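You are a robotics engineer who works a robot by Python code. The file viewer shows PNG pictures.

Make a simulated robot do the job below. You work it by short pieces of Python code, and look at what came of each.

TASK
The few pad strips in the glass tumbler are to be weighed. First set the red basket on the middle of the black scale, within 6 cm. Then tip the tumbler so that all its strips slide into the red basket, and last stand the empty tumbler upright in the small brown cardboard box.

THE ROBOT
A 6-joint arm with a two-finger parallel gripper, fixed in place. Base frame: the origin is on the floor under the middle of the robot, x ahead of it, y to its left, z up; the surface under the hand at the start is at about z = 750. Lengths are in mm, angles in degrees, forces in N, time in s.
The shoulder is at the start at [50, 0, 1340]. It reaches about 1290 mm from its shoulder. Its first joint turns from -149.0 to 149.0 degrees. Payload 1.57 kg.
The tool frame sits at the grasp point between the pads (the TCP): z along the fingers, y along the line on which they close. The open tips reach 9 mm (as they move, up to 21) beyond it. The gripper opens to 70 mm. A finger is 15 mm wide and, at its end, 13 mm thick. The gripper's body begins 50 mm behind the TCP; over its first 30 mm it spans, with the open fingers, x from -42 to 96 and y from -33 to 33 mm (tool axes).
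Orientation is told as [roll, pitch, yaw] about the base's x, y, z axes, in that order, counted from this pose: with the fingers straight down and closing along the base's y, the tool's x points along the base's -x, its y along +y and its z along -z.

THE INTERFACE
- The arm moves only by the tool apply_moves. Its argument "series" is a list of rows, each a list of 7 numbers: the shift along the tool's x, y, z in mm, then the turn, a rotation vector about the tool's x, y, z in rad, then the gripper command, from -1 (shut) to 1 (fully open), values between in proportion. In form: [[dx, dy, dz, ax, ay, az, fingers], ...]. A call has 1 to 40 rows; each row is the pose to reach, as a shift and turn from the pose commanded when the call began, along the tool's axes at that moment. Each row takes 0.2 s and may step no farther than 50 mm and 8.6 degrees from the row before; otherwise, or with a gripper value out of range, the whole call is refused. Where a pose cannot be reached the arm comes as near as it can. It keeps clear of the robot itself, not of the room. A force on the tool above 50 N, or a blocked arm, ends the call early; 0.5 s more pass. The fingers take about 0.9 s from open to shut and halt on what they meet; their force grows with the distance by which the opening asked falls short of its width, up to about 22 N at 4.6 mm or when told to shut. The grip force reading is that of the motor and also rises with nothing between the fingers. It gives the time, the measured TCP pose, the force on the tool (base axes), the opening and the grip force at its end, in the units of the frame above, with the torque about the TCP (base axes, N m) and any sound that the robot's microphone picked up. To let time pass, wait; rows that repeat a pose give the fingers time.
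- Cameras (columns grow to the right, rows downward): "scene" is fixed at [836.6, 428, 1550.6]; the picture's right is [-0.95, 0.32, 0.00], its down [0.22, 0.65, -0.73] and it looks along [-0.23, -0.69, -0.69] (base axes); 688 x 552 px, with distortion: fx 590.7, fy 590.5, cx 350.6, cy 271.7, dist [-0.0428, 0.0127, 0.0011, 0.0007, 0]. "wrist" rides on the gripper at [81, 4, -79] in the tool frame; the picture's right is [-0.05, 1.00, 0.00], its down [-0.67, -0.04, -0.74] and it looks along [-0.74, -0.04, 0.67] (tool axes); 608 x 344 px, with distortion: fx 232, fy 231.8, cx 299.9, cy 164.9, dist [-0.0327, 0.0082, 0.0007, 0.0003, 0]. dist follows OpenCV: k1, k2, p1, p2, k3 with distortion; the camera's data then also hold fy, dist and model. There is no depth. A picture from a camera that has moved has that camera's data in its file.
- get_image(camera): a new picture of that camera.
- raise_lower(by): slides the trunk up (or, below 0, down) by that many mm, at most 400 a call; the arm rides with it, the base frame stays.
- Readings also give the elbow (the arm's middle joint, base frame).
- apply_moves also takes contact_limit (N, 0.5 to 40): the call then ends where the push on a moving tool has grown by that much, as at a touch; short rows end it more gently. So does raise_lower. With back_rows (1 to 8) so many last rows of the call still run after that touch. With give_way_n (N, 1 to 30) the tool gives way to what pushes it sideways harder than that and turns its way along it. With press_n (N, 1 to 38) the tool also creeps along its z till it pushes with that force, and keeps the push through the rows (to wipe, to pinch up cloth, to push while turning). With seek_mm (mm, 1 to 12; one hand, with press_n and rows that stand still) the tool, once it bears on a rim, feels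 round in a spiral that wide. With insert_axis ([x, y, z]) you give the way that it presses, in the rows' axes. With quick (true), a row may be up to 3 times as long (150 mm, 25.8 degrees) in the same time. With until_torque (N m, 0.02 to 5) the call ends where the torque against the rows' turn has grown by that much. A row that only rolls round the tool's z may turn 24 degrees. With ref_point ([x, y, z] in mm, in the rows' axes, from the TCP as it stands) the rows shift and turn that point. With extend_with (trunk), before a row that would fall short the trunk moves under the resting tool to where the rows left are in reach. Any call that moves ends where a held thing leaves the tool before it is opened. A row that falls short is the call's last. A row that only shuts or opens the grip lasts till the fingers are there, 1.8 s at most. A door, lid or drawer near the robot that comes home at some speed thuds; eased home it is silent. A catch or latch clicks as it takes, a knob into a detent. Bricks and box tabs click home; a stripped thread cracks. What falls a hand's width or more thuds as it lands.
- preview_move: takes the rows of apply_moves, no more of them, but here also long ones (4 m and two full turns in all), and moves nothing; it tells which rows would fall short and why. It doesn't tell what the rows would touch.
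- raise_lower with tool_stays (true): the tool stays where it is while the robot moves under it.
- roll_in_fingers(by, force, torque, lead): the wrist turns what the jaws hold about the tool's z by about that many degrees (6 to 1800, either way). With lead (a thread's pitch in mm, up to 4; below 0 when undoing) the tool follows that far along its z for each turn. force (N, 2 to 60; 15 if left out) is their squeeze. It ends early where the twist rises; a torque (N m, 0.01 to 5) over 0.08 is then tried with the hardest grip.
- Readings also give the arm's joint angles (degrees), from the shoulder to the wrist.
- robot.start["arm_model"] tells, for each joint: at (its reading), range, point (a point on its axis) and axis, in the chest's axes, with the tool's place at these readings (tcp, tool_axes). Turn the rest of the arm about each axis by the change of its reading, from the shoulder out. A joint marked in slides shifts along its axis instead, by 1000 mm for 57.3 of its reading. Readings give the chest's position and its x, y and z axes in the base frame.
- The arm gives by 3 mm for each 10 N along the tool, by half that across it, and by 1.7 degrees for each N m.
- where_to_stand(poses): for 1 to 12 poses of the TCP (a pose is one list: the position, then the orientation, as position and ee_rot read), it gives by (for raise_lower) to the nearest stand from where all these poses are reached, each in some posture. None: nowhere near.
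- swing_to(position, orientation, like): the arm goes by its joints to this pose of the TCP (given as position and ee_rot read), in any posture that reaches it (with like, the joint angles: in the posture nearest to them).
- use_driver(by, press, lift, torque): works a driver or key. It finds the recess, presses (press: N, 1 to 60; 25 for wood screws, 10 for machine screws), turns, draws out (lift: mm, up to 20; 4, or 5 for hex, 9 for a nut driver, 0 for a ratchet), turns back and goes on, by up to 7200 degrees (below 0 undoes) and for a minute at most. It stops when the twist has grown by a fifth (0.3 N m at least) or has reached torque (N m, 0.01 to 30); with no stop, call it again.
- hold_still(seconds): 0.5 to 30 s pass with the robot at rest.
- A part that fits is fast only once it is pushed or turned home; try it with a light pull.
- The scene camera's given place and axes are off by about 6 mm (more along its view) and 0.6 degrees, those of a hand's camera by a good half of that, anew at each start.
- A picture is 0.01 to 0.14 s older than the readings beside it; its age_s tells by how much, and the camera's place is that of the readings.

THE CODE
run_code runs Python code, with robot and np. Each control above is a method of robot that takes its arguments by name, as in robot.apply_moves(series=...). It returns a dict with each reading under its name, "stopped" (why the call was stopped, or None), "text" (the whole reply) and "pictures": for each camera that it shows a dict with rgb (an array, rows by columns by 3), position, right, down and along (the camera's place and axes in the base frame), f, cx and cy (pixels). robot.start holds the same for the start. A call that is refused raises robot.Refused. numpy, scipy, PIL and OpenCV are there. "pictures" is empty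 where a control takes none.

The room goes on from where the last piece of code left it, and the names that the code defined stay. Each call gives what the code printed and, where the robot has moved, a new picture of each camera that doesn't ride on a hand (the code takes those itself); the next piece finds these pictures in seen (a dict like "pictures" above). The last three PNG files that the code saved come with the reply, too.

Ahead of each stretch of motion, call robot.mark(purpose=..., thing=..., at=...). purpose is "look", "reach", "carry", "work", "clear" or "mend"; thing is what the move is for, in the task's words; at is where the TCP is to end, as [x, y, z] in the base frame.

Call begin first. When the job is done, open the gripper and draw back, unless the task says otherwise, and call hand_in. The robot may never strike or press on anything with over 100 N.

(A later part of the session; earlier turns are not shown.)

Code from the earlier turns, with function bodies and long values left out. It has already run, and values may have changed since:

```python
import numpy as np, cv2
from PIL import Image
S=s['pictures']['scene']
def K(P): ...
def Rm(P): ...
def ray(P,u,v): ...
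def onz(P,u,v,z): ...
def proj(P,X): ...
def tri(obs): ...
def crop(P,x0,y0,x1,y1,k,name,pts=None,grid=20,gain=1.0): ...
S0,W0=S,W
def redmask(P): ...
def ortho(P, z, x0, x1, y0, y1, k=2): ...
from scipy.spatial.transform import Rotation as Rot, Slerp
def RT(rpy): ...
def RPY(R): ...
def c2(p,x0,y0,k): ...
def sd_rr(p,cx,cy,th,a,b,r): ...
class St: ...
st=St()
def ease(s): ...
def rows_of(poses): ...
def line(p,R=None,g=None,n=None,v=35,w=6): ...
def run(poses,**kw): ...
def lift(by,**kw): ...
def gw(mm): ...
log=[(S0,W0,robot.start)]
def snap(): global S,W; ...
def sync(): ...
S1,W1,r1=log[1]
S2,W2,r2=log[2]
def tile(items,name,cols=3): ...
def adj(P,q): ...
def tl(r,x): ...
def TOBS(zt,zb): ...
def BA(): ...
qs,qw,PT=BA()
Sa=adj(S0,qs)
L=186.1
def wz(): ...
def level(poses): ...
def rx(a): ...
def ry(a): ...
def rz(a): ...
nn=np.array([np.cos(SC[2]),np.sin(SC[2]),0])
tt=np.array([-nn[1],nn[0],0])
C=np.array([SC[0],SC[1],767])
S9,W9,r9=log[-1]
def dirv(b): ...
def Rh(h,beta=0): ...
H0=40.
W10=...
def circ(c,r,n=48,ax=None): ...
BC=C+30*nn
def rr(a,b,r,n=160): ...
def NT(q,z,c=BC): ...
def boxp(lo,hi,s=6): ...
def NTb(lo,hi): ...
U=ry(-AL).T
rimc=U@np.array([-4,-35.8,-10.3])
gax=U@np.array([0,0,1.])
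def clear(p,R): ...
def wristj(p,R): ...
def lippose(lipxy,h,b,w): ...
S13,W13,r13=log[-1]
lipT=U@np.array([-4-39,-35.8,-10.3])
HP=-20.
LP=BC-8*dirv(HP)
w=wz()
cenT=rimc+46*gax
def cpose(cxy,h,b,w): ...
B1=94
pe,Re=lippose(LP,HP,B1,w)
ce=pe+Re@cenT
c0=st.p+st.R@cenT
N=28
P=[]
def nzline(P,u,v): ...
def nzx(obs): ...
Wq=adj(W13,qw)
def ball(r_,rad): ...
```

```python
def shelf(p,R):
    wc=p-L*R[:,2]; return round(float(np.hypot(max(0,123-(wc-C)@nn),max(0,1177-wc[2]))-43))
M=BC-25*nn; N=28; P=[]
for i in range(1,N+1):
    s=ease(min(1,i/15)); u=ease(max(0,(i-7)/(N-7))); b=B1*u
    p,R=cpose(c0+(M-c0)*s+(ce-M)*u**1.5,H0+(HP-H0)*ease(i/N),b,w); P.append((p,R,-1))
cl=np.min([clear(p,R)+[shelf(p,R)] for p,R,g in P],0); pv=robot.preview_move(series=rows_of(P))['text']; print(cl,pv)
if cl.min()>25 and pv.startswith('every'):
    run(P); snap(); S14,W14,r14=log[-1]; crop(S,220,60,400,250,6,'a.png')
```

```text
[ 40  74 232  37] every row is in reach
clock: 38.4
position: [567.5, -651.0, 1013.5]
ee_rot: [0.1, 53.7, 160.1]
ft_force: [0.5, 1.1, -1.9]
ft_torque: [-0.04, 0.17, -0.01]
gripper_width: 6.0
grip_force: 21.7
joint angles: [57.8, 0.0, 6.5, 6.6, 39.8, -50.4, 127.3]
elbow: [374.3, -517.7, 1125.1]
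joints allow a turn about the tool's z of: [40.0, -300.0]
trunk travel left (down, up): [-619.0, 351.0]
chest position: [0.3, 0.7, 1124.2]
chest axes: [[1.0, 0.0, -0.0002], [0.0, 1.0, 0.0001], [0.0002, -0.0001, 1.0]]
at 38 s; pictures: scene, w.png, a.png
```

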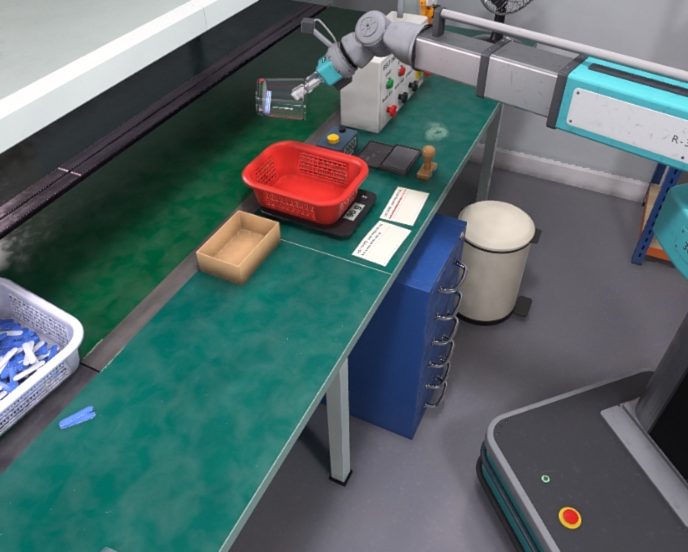

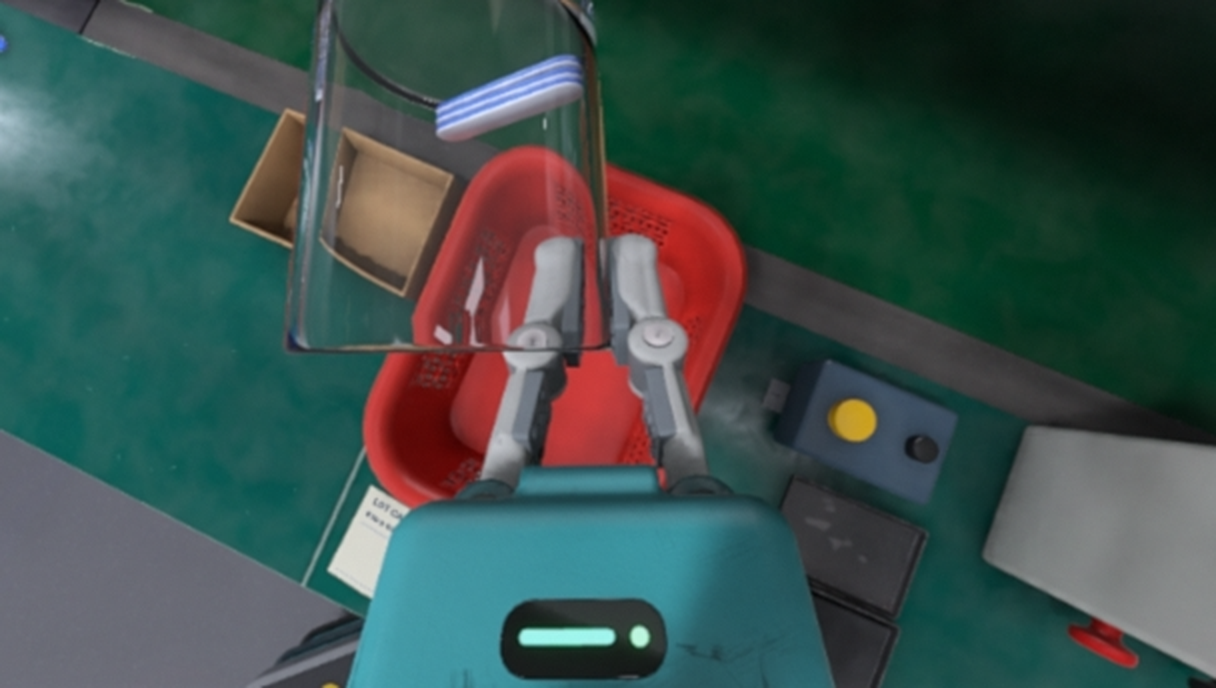

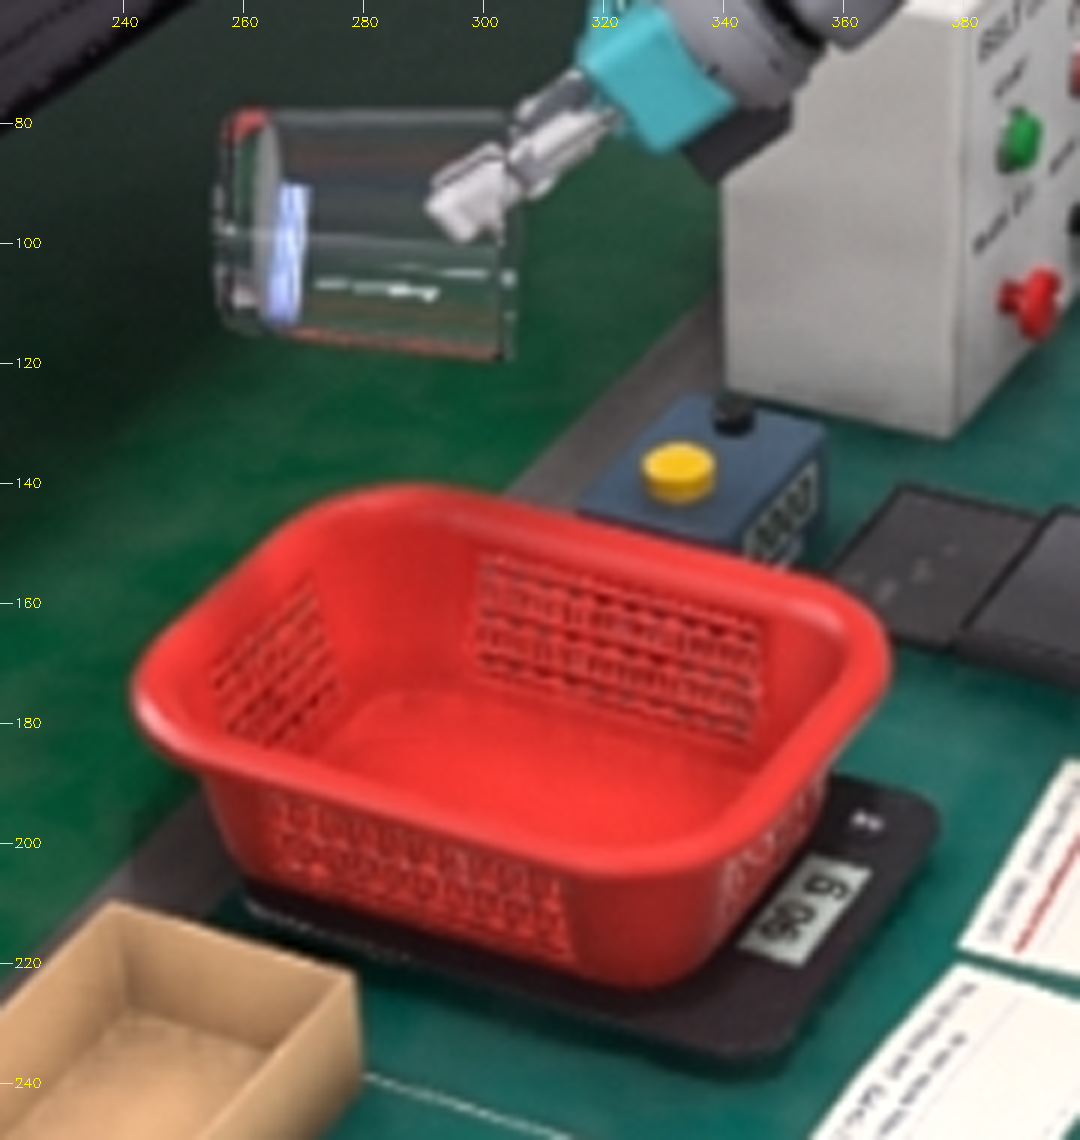

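```python
crop(W14,200,10,310,90,10,'b.png',grid=10)
Wq=adj(W14,qw); Rr=RT(r14['ee_rot']); ax=Rr@gax; cen=np.array(r14['position'])+Rr@(rimc+74*gax)
for uv in ((219,62),(291,38)):
    d=ray(Wq,*uv); o=Wq['position']; X=o+d*((cen-o)@ax)/(d@ax); print(U.T@Rr.T@(X-cen))
for dz in (-140,-146,-150): print(dz,clear(st.p+[0,0,dz],st.R),(st.p+st.R@lipT)[2]+dz)
lift(-144); snap(); S15,W15,r15=log[-1]; crop(S,220,60,400,250,6,'a.png')
```

```text
[-21.26 -14.49   0.  ]
[-0.68 33.01 -0.  ]
-140 [22, 23, 92] 831.0602895720756
-146 [19, 17, 86] 825.0602895720756
-150 [17, 13, 82] 821.0602895720756
clock: 40.6
position: [569.3, -649.5, 870.2]
ee_rot: [0.2, 53.9, 160.2]
ft_force: [0.5, 0.6, -3.4]
ft_torque: [-0.03, 0.17, -0.01]
gripper_width: 6.0
grip_force: 21.6
joint angles: [57.8, 0.0, 6.5, 6.6, 40.0, -50.3, 127.1]
elbow: [373.9, -516.0, 979.6]
trunk travel left (down, up): [-475.0, 495.0]
chest position: [-0.1, -1.0, 978.4]
chest axes: [[1.0, 0.0, -0.0002], [0.0, 1.0, 0.0002], [0.0002, -0.0002, 1.0]]
at 41 s; pictures: scene, b.png, w.png, a.png
```

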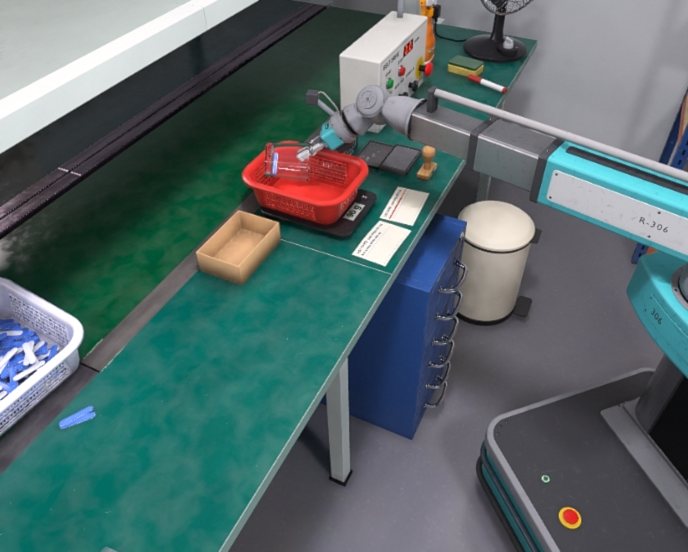

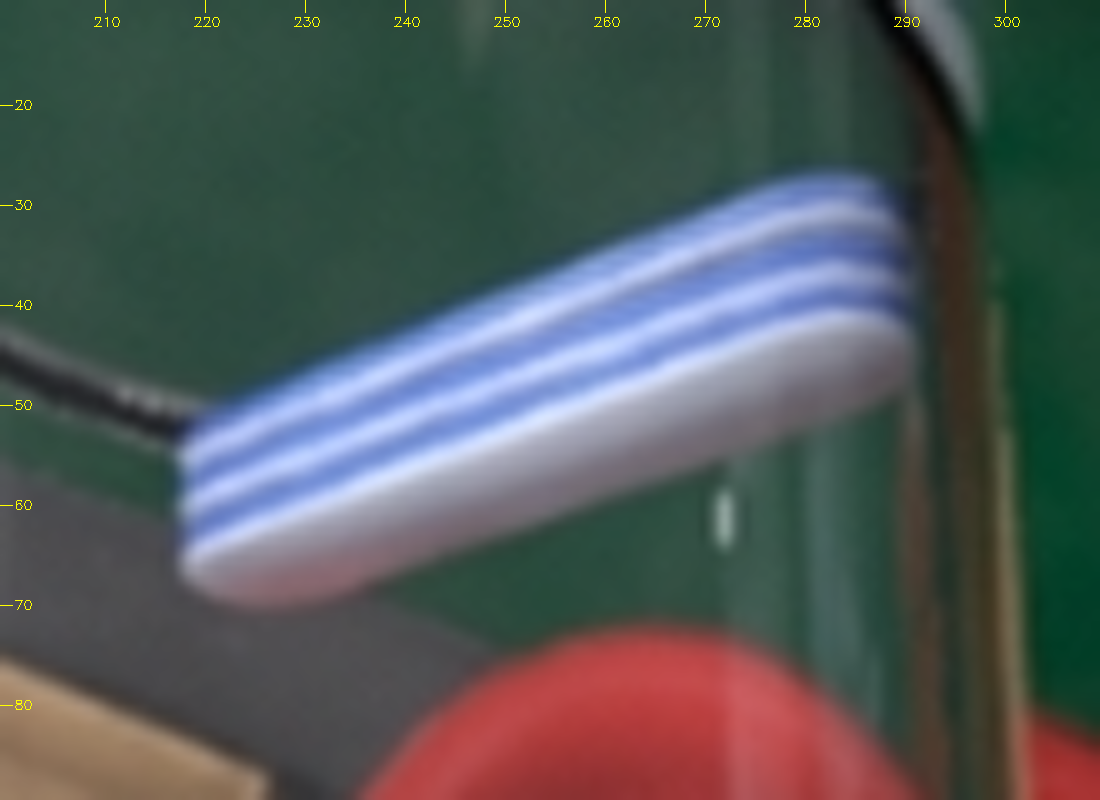

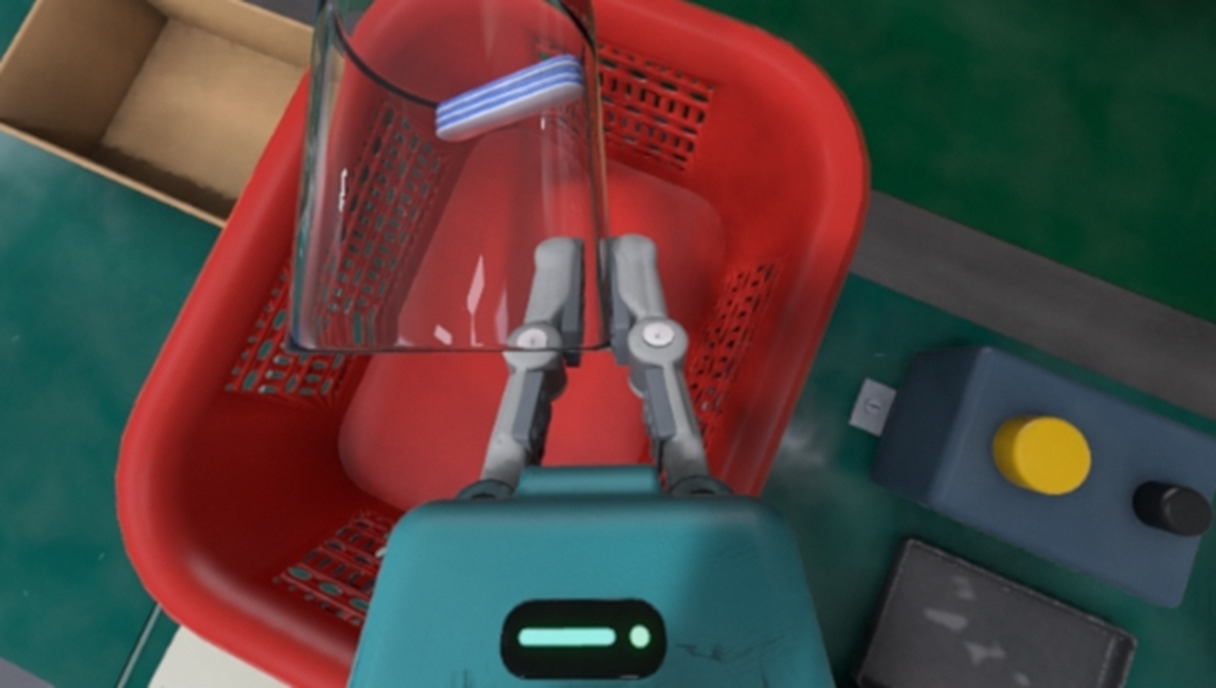

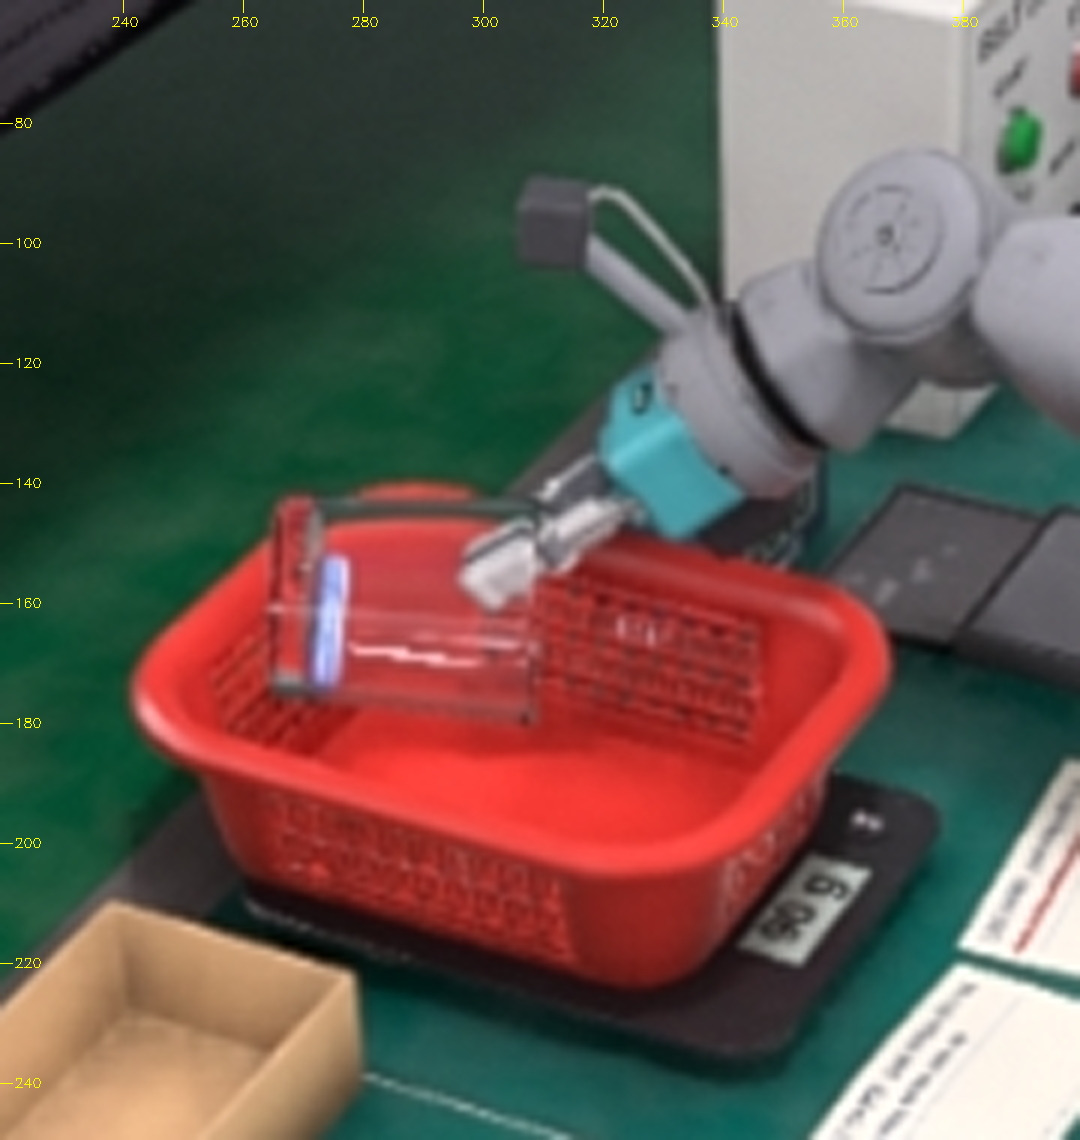

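```python
def pourpose(lipxy,h,b,gm,w):
    R=Rh(h,b)@Rot.from_rotvec(-gax*np.radians(gm)).as_matrix()
    a=R@gax; dn=np.array([0,0,-1.]); dn=dn-a*(dn@a); dn/=np.linalg.norm(dn)
    lip=R@rimc+39*dn
    p=np.r_[lipxy[:2],0]-lip; p[2]=w+L*R[2,2]; return p,R,p+lip
w=wz(); N=10; P=[]; LP2=BC+2*dirv(HP)
for i in range(1,N+1):
    s=ease(i/N); p,R,lip=pourpose(LP+(LP2-LP)*s*s,HP-10*s,B1+(116-B1)*s,30*s,w); P.append((p,R,-1)); print(i,p,lip[2].round(),R[2,1].round(2),clear(p,R),wristj(p,R))
pv=robot.preview_move(series=rows_of(P))['text']; print(pv)
if pv.startswith('every') and P[-1][1][2,1]>0 and np.min([clear(p,R) for p,R,g in P])>15:
    robot.mark(purpose='work',thing='glass tumbler',at=list(map(float,P[-1][0])))
    run(P); snap(); crop(S,220,60,400,250,6,'a.png')
```

```text
1 [ 566.72 -649.48  872.31] 828.0 0.01 [21, 20, 88] [704, 40, -49, 127]
2 [ 565.06 -648.72  876.95] 831.0 0.05 [25, 24, 88] [696, 40, -46, 126]
3 [ 562.75 -647.44  884.28] 836.0 0.11 [30, 29, 88] [684, 40, -42, 124]
4 [ 560.18 -645.64  893.94] 843.0 0.18 [36, 36, 90] [671, 39, -37, 122]
5 [ 557.72 -643.37  905.35] 852.0 0.25 [45, 45, 94] [658, 39, -31, 121]
6 [ 555.66 -640.79  917.59] 862.0 0.32 [57, 51, 98] [646, 37, -25, 121]
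7 [ 554.18 -638.17  929.5 ] 873.0 0.37 [64, 55, 101] [637, 33, -19, 122]
8 [ 553.29 -635.84  939.7 ] 882.0 0.41 [70, 60, 104] [630, 28, -14, 126]
9 [ 552.87 -634.17  946.8 ] 888.0 0.44 [75, 63, 106] [627, 22, -11, 131]
10 [ 552.75 -633.55  949.44] 891.0 0.45 [77, 64, 107] [625, 19, -10, 134]
every row is in reach
clock: 43.1
position: [555.5, -634.8, 948.2]
ee_rot: [69.7, 61.4, -156.9]
ft_force: [0.8, 0.7, -1.7]
ft_torque: [0.03, 0.12, 0.0]
gripper_width: 6.0
grip_force: 22.1
joint angles: [52.3, 0.0, 4.2, 4.2, 19.4, -10.1, 133.1]
elbow: [370.6, -416.7, 978.9]
joints allow a turn about the tool's z of: [40.0, -310.0]
trunk travel left (down, up): [-475.0, 495.0]
chest position: [-0.1, -1.0, 978.4]
chest axes: [[1.0, 0.0, -0.0002], [0.0, 1.0, 0.0002], [0.0002, -0.0002, 1.0]]
at 43 s; pictures: scene, w.png, a.png
```

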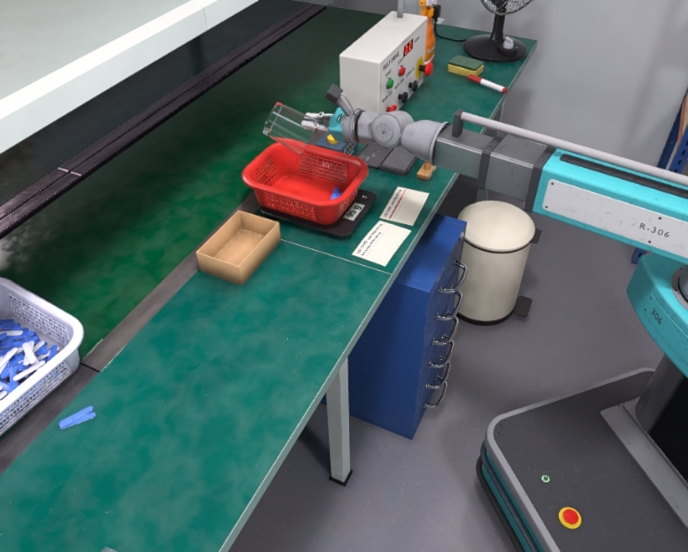

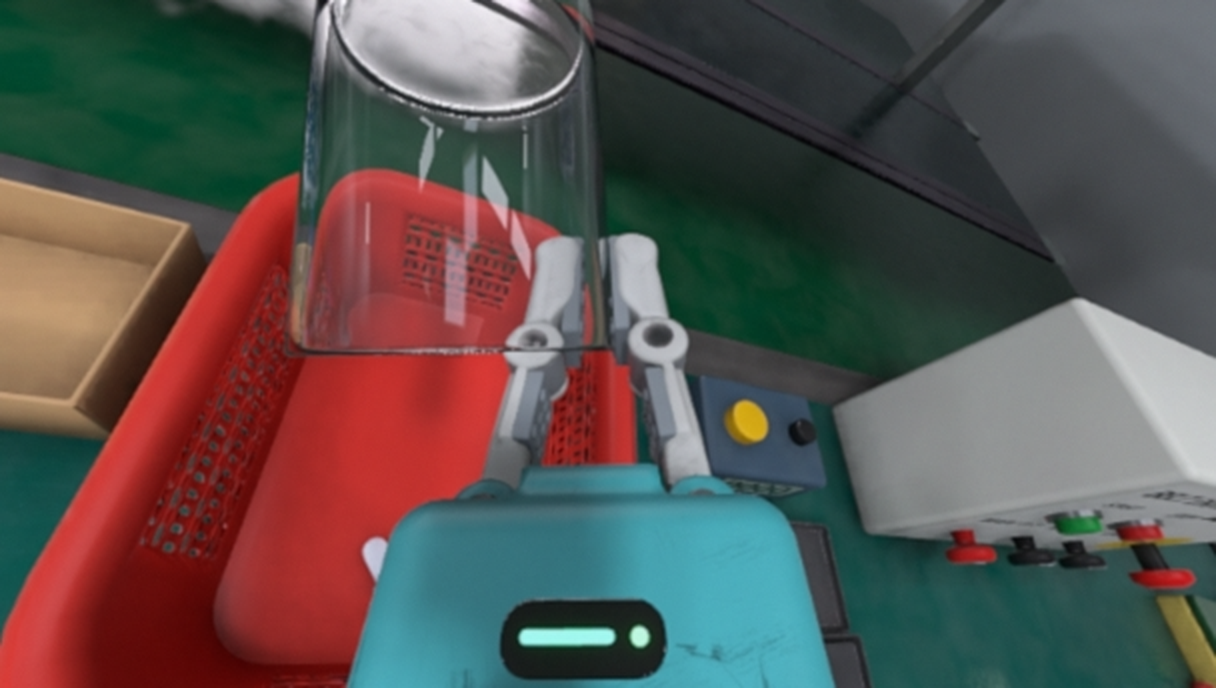

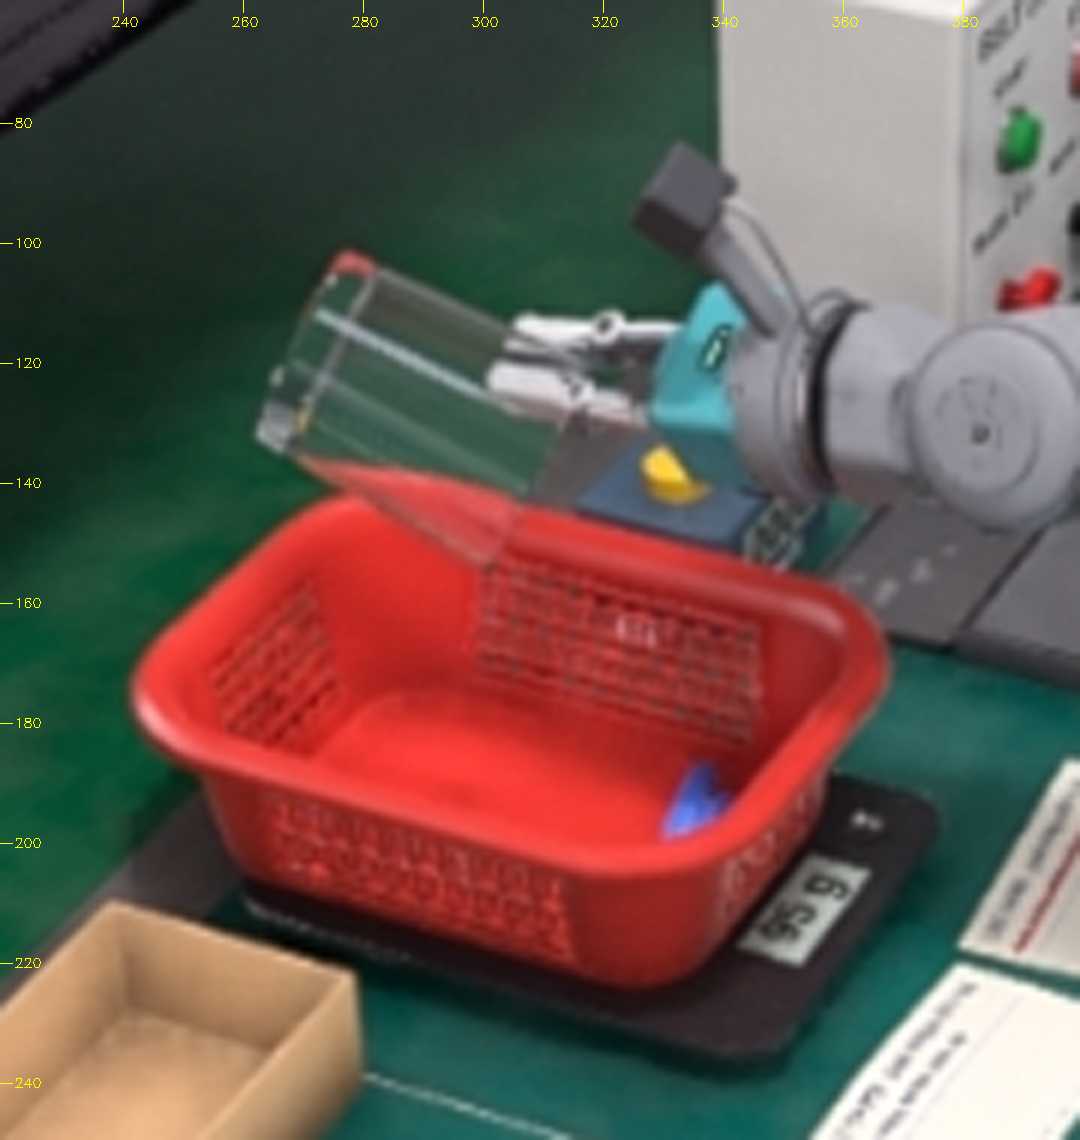

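```python
BX=np.mean([PT[n] for n in ('B1','B2','B3','B4')],0); print(BX,(BX-C)@nn,(BX-C)@tt)
HB=65.; Rbx=Rh(HB); pb=BX-Rbx@cenT; pb[2]=834
robot.mark(purpose='carry',thing='empty tumbler',at=list(map(float,pb)))
lift(1098-wz()); snap(); S17,W17,r17=log[-1]; crop(S,220,60,400,250,6,'a.png')
w=wz(); c0=st.p+st.R@cenT; rv=Rot.from_matrix(st.R.T@Rbx).as_rotvec(); print(np.degrees(np.linalg.norm(rv)))
def trap(s,a=.25):
    v=1/(1-a); return v*s*s/(2*a) if s<a else (1-v*(1-s)**2/(2*a) if s>1-a else v*(s-a/2))
N=26; P=[]
for i in range(1,N+1):
    R=st.R@Rot.from_rotvec(rv*trap(i/N)).as_matrix(); s=ease(min(1,i/22))
    p=c0+(BX-c0)*s-R@cenT; p[2]=w+L*R[2,2]; P.append((p,R,-1)); print(i,p,clear(p,R),shelf(p,R),wristj(p,R))
print(robot.preview_move(series=rows_of(P))['text'])
print(max(np.degrees(Rot.from_matrix(a[1].T@b[1]).magnitude()) for a,b in zip(P,P[1:])))
```

```text
[ 756.03 -501.15  796.22] 72.3361577847257 205.83908501949506
clock: 44.9
position: [552.5, -634.5, 1065.3]
ee_rot: [69.6, 61.4, -156.9]
ft_force: [0.0, 0.8, -2.5]
ft_torque: [0.02, 0.11, -0.03]
gripper_width: 6.0
grip_force: 21.6
joint angles: [52.4, 0.0, 4.2, 4.2, 19.8, -10.2, 132.8]
elbow: [369.5, -418.3, 1099.3]
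trunk travel left (down, up): [-593.0, 377.0]
chest position: [0.4, 0.4, 1095.7]
chest axes: [[1.0, 0.0, -0.0002], [0.0, 1.0, 0.0002], [0.0002, -0.0002, 1.0]]
126.90630837877916
1 [ 553.71 -632.92 1066.44] [176, 180, 215] 251 [626, 19, -10, 134]
2 [ 556.51 -631.12 1063.59] [172, 178, 214] 250 [627, 17, -11, 134]
3 [ 561.04 -628.29 1058.83] [165, 175, 214] 248 [628, 16, -13, 134]
4 [ 567.23 -624.57 1052.14] [156, 171, 213] 245 [631, 13, -15, 133]
5 [ 575.08 -620.08 1043.54] [144, 166, 212] 240 [635, 11, -17, 132]
6 [ 584.61 -614.92 1033.1 ] [130, 161, 211] 234 [641, 8, -21, 131]
7 [ 595.81 -609.17 1021.22] [116, 155, 209] 225 [648, 4, -24, 130]
8 [ 608.31 -602.75 1009.5 ] [98, 139, 208] 216 [658, 1, -28, 128]
9 [ 621.85 -595.75  998.32] [79, 124, 207] 205 [669, -3, -32, 127]
10 [ 636.21 -588.3   987.82] [62, 110, 206] 194 [681, -6, -37, 125]
11 [ 651.18 -580.53  978.15] [49, 98, 206] 181 [694, -9, -41, 124]
12 [ 666.51 -572.57  969.42] [42, 89, 206] 169 [709, -12, -45, 122]
13 [ 681.97 -564.57  961.75] [40, 83, 206] 156 [725, -15, -49, 120]
14 [ 697.32 -556.64  955.24] [41, 80, 207] 143 [742, -18, -54, 118]
15 [ 712.32 -548.95  949.96] [46, 81, 210] 130 [760, -20, -58, 115]
16 [ 726.72 -541.62  946.  ] [52, 85, 214] 117 [778, -23, -62, 113]
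17 [ 740.28 -534.8   943.4 ] [55, 92, 220] 105 [796, -25, -67, 110]
18 [ 752.75 -528.64  942.19] [54, 100, 226] 94 [815, -28, -71, 107]
19 [ 763.89 -523.3   942.39] [53, 108, 233] 84 [832, -30, -75, 104]
20 [ 773.34 -518.93  943.95] [56, 117, 234] 75 [849, -32, -79, 100]
21 [ 780.32 -515.85  946.38] [60, 124, 234] 68 [862, -35, -82, 97]
22 [ 784.62 -514.27  949.08] [65, 130, 234] 63 [872, -37, -85, 94]
23 [ 787.12 -513.59  951.62] [70, 133, 234] 60 [879, -38, -86, 91]
24 [ 788.84 -513.08  953.67] [74, 135, 235] 58 [884, -39, -88, 90]
25 [ 789.84 -512.76  954.99] [77, 136, 235] 56 [887, -40, -88, 89]
26 [ 790.17 -512.65  955.44] [78, 137, 235] 56 [888, -40, -89, 88]
every row is in reach
6.508015814296388
at 45 s; pictures: scene, w.png, a.png
```

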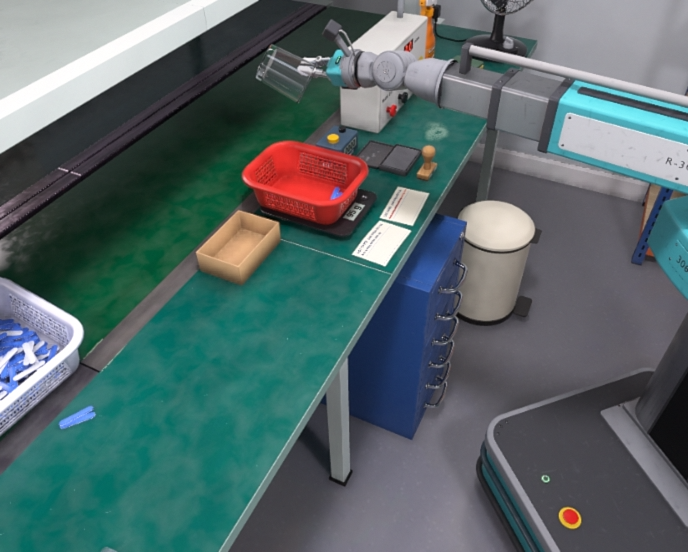

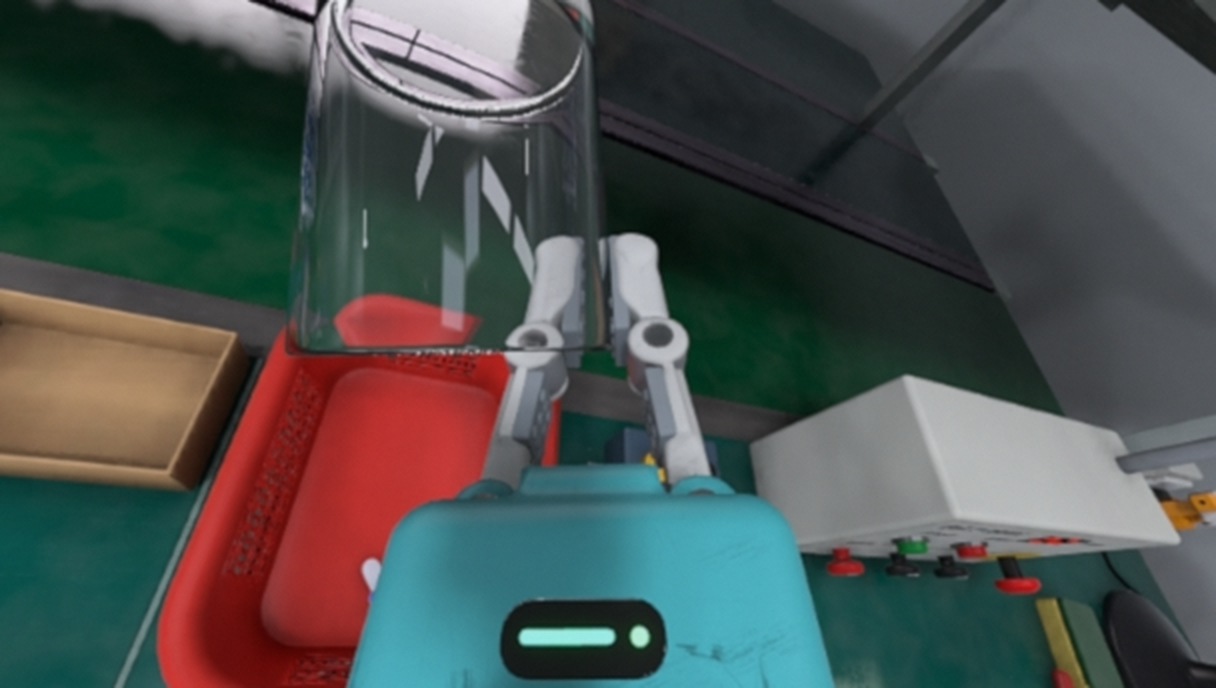

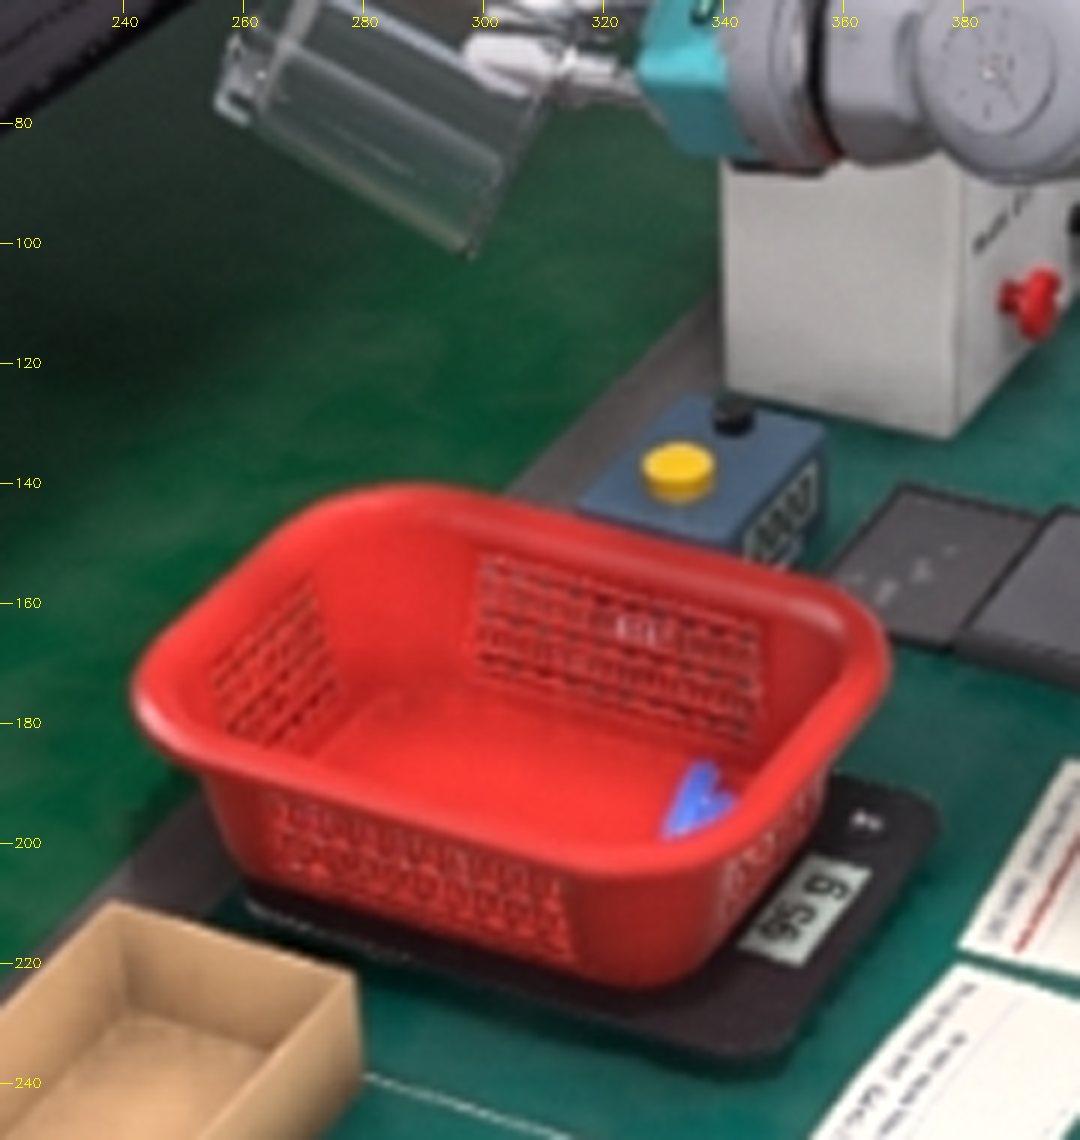

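```python
def camat(p,R):
    Wq=adj(W17,qw); Rr=RT(r17['ee_rot']); Q=dict(Wq); T=R@Rr.T
    Q['position']=p+T@(Wq['position']-np.array(r17['position']))
    for k in ('right','down','along'): Q[k]=T@Wq[k]
    return Q
reg=NT(np.array([[-62,-55],[-62,25],[-20,25],[-20,-55.]]),772,C)
for i,(p,R,g) in enumerate(P):
    Q=camat(p,R); o=Q['position']; print(i+1,round((o-C)@nn),round((o-C)@tt),round(o[2]),proj(Q,reg).round().tolist())
```

```text
1 -43 6 1154 [[227.0, 323.0], [161.0, 323.0], [171.0, 285.0], [231.0, 288.0]]
2 -41 11 1152 [[225.0, 319.0], [160.0, 318.0], [170.0, 281.0], [230.0, 285.0]]
3 -38 18 1148 [[223.0, 314.0], [157.0, 311.0], [168.0, 274.0], [229.0, 280.0]]
4 -33 27 1142 [[219.0, 306.0], [154.0, 302.0], [165.0, 265.0], [226.0, 272.0]]
5 -27 40 1134 [[215.0, 297.0], [150.0, 290.0], [163.0, 254.0], [223.0, 264.0]]
6 -20 54 1123 [[210.0, 287.0], [145.0, 277.0], [160.0, 241.0], [220.0, 254.0]]
7 -12 72 1111 [[205.0, 276.0], [141.0, 263.0], [158.0, 227.0], [217.0, 244.0]]
8 -3 91 1098 [[202.0, 266.0], [139.0, 250.0], [157.0, 215.0], [215.0, 235.0]]
9 5 111 1085 [[199.0, 257.0], [138.0, 238.0], [159.0, 205.0], [215.0, 228.0]]
10 14 131 1071 [[196.0, 249.0], [138.0, 228.0], [161.0, 196.0], [214.0, 221.0]]
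11 22 153 1058 [[194.0, 241.0], [138.0, 219.0], [163.0, 189.0], [213.0, 215.0]]
12 30 174 1045 [[191.0, 233.0], [139.0, 211.0], [165.0, 182.0], [211.0, 209.0]]
13 38 196 1033 [[187.0, 225.0], [139.0, 202.0], [167.0, 176.0], [209.0, 203.0]]
14 45 217 1021 [[182.0, 216.0], [138.0, 193.0], [167.0, 170.0], [205.0, 196.0]]
15 51 237 1010 [[177.0, 206.0], [136.0, 183.0], [167.0, 162.0], [201.0, 188.0]]
16 56 256 1000 [[171.0, 194.0], [133.0, 171.0], [165.0, 153.0], [196.0, 179.0]]
17 61 274 991 [[164.0, 180.0], [129.0, 156.0], [162.0, 141.0], [190.0, 167.0]]
18 65 289 984 [[157.0, 164.0], [125.0, 140.0], [158.0, 128.0], [184.0, 153.0]]
19 68 303 977 [[151.0, 145.0], [120.0, 120.0], [154.0, 111.0], [178.0, 137.0]]
20 70 315 972 [[144.0, 124.0], [115.0, 98.0], [151.0, 92.0], [172.0, 119.0]]
21 71 323 969 [[139.0, 104.0], [111.0, 76.0], [148.0, 73.0], [168.0, 101.0]]
22 71 327 967 [[135.0, 86.0], [107.0, 55.0], [146.0, 55.0], [165.0, 85.0]]
23 71 329 966 [[132.0, 71.0], [105.0, 38.0], [145.0, 40.0], [163.0, 71.0]]
24 71 331 966 [[131.0, 59.0], [103.0, 24.0], [144.0, 28.0], [162.0, 61.0]]
25 70 332 966 [[130.0, 52.0], [103.0, 16.0], [144.0, 21.0], [162.0, 55.0]]
26 70 332 966 [[130.0, 50.0], [103.0, 13.0], [144.0, 19.0], [161.0, 53.0]]
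at 45 s; pictures: none, as the robot has not moved
```

```python
Rs=st.R.copy()
def at(u):
    R=Rs@Rot.from_rotvec(rv*trap(u)).as_matrix(); s=ease(min(1,u*26/22))
    p=c0+(BX-c0)*s-R@cenT; p[2]=w+L*R[2,2]; return (p,R,-1)
r=run([at(k/26) for k in (2,3.6,5,6.2,7.3,8.4,9.5,10.4,11)]); snap(); S18,W18,r18=log[-1]
crop(W18,100,160,250,270,8,'a.png',grid=10)
if not r['stopped']:
    run([at(k/26) for k in (11.5,12.4,13.5,14.6,15.7,16.8,17.9,19,20.1,21.3,22.6,24,26)]); snap(); S19,W19,r19=log[-1]
```

```text
clock: 47.3
position: [649.9, -582.6, 977.8]
ee_rot: [47.7, 16.5, -154.9]
ft_force: [0.1, 0.1, -4.4]
ft_torque: [-0.04, 0.1, 0.0]
gripper_width: 6.0
grip_force: 21.9
joint angles: [42.8, 0.0, 6.1, 6.2, -8.7, -40.9, 123.3]
elbow: [485.1, -403.2, 1103.0]
joints allow a turn about the tool's z of: [50.0, -290.0]
trunk travel left (down, up): [-593.0, 377.0]
chest position: [0.4, 0.4, 1097.8]
chest axes: [[1.0, 0.0, -0.0003], [0.0, 1.0, 0.0002], [0.0003, -0.0002, 1.0]]
clock: 50.5
position: [792.1, -514.5, 956.0]
ee_rot: [0.2, -39.9, -115.1]
ft_force: [-0.3, 0.1, -2.9]
ft_torque: [-0.02, -0.08, -0.01]
gripper_width: 6.0
grip_force: 22.3
joint angles: [27.2, 0.0, 11.7, 11.8, -39.8, -88.5, 88.4]
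elbow: [750.1, -356.9, 1094.8]
joints allow a turn about the tool's z of: [80.0, -260.0]
trunk travel left (down, up): [-593.0, 377.0]
chest position: [0.5, 0.4, 1097.8]
chest axes: [[1.0, 0.0, -0.0003], [0.0, 1.0, 0.0002], [0.0003, -0.0002, 1.0]]
at 51 s; pictures: scene, a.png, w.png
```

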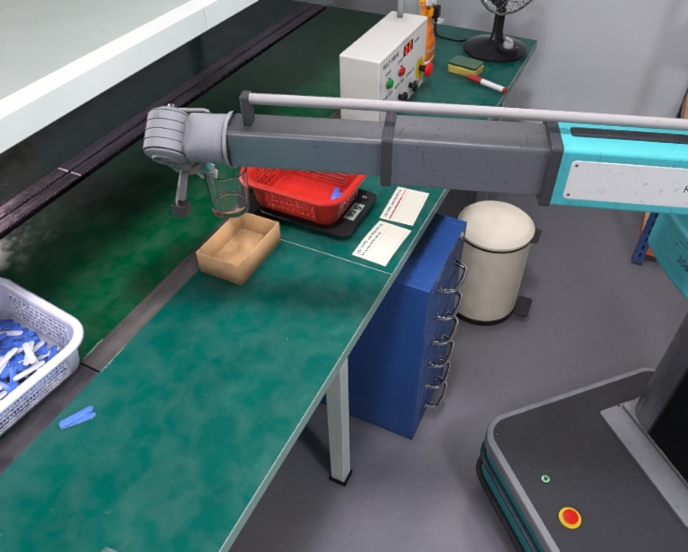

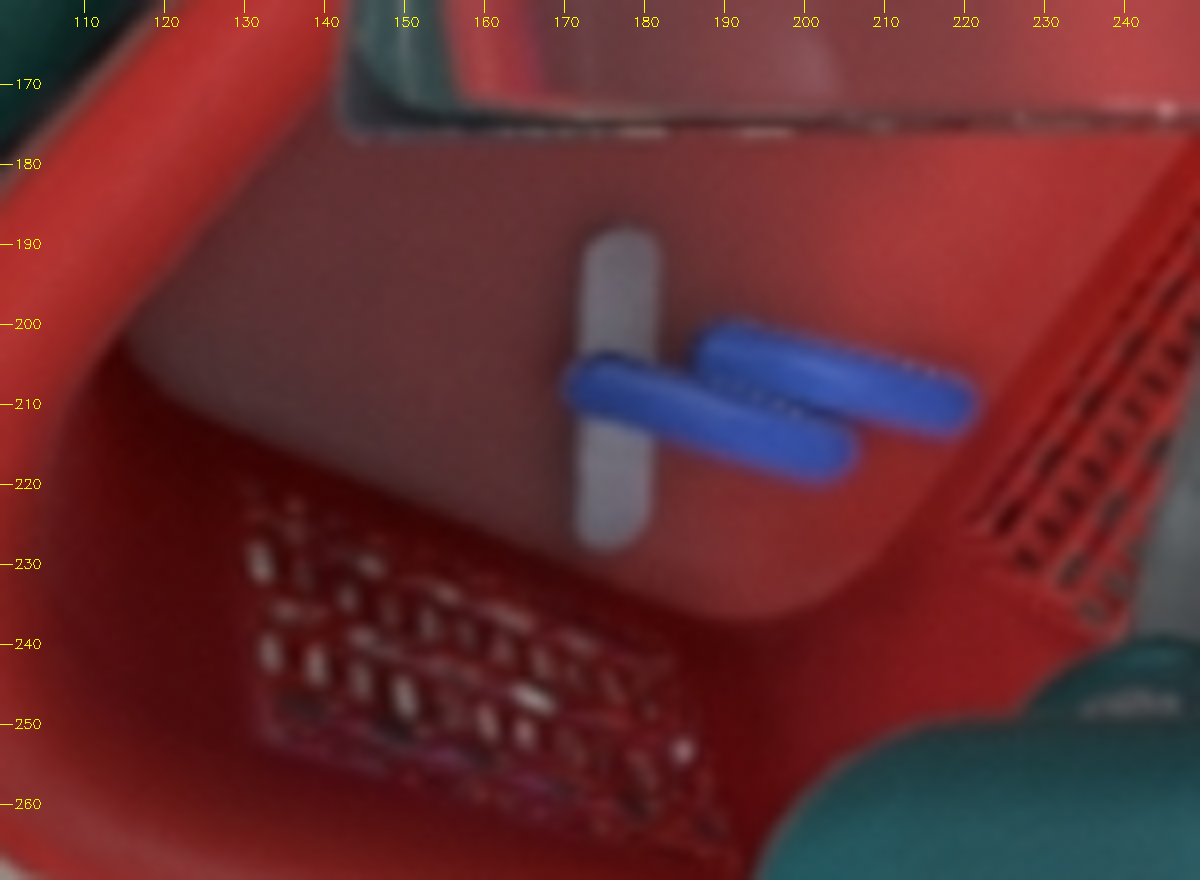

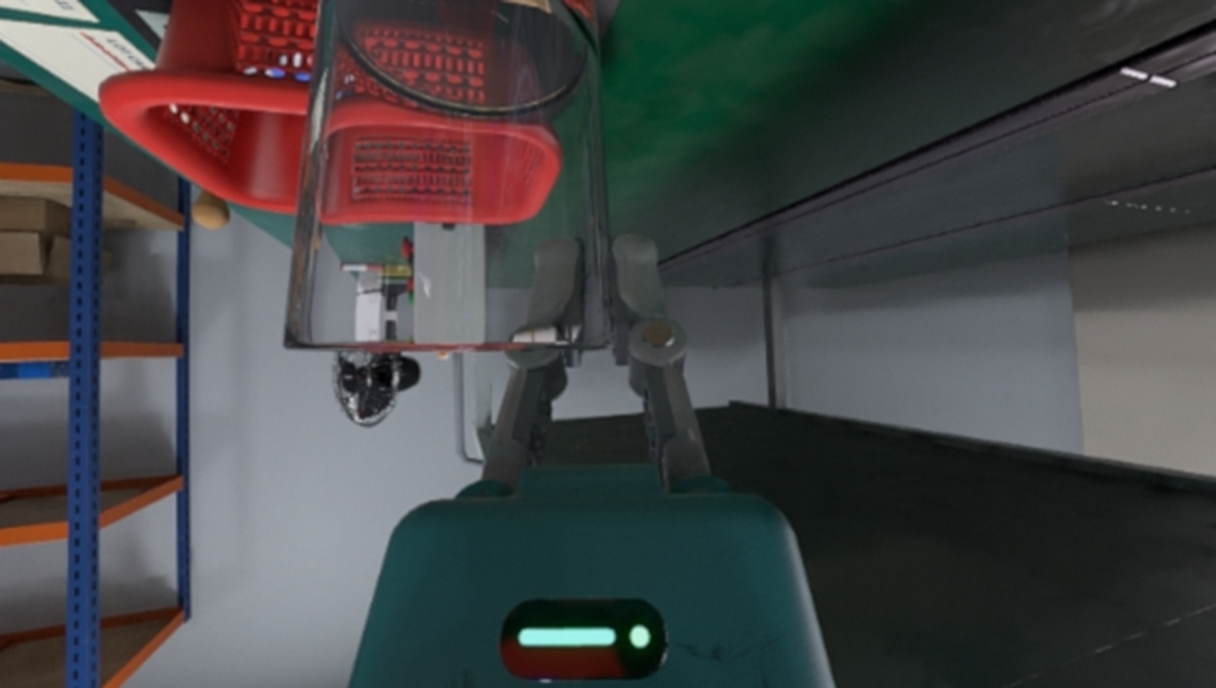

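```python
Rr=RT(r19['ee_rot']); pr=np.array(r19['position'])
bc=pr+Rr@(rimc+92*gax); print('base',bc,(bc-C)@nn,(bc-C)@tt)
crop(S19,185,160,295,290,9,'a.png',pts=np.vstack([proj(Sa,circ(bc,36,24)),proj(Sa,circ([bc[0],bc[1],796],37.5,24))]),grid=10,gain=1.4)
for nm,Wx,uv in (('B3',W14,(115,110)),('B2',W14,(143,54.5)),('B1',W17,(119,166.5)),('B4',W17,(84,236.5)),('B1',log[-4][1],(95,111.5)),('B4',log[-4][1],(36,203))):
    p=onz(adj(Wx,qw),*uv,796.5); print(nm,(p-C)@nn,(p-C)@tt)
Wq=adj(W19,qw)
crop(W19,110,0,380,220,5,'b.png',pts=np.vstack([proj(Wq,circ(pr+Rr@(rimc+d*gax),39.3-3.3*d/92)) for d in (0,40,75)]),grid=10,gain=1.4)
Image.fromarray(W18['rgb']).resize((1216,688),Image.LANCZOS).save('c.png')
```

```text
base [ 758.22 -502.98  874.2 ] 75.17019004318955 206.0974465698187
B3 25.787422878209025 283.1340921608207
B2 124.52823621391882 283.565038629201
B1 125.93834890805765 130.71593624506073
B4 26.908535328732118 131.97606552015782
B1 127.38069665636398 131.8007635765698
B4 26.377753377998932 131.39263866884534
at 51 s; pictures: a.png, b.png, c.png
```

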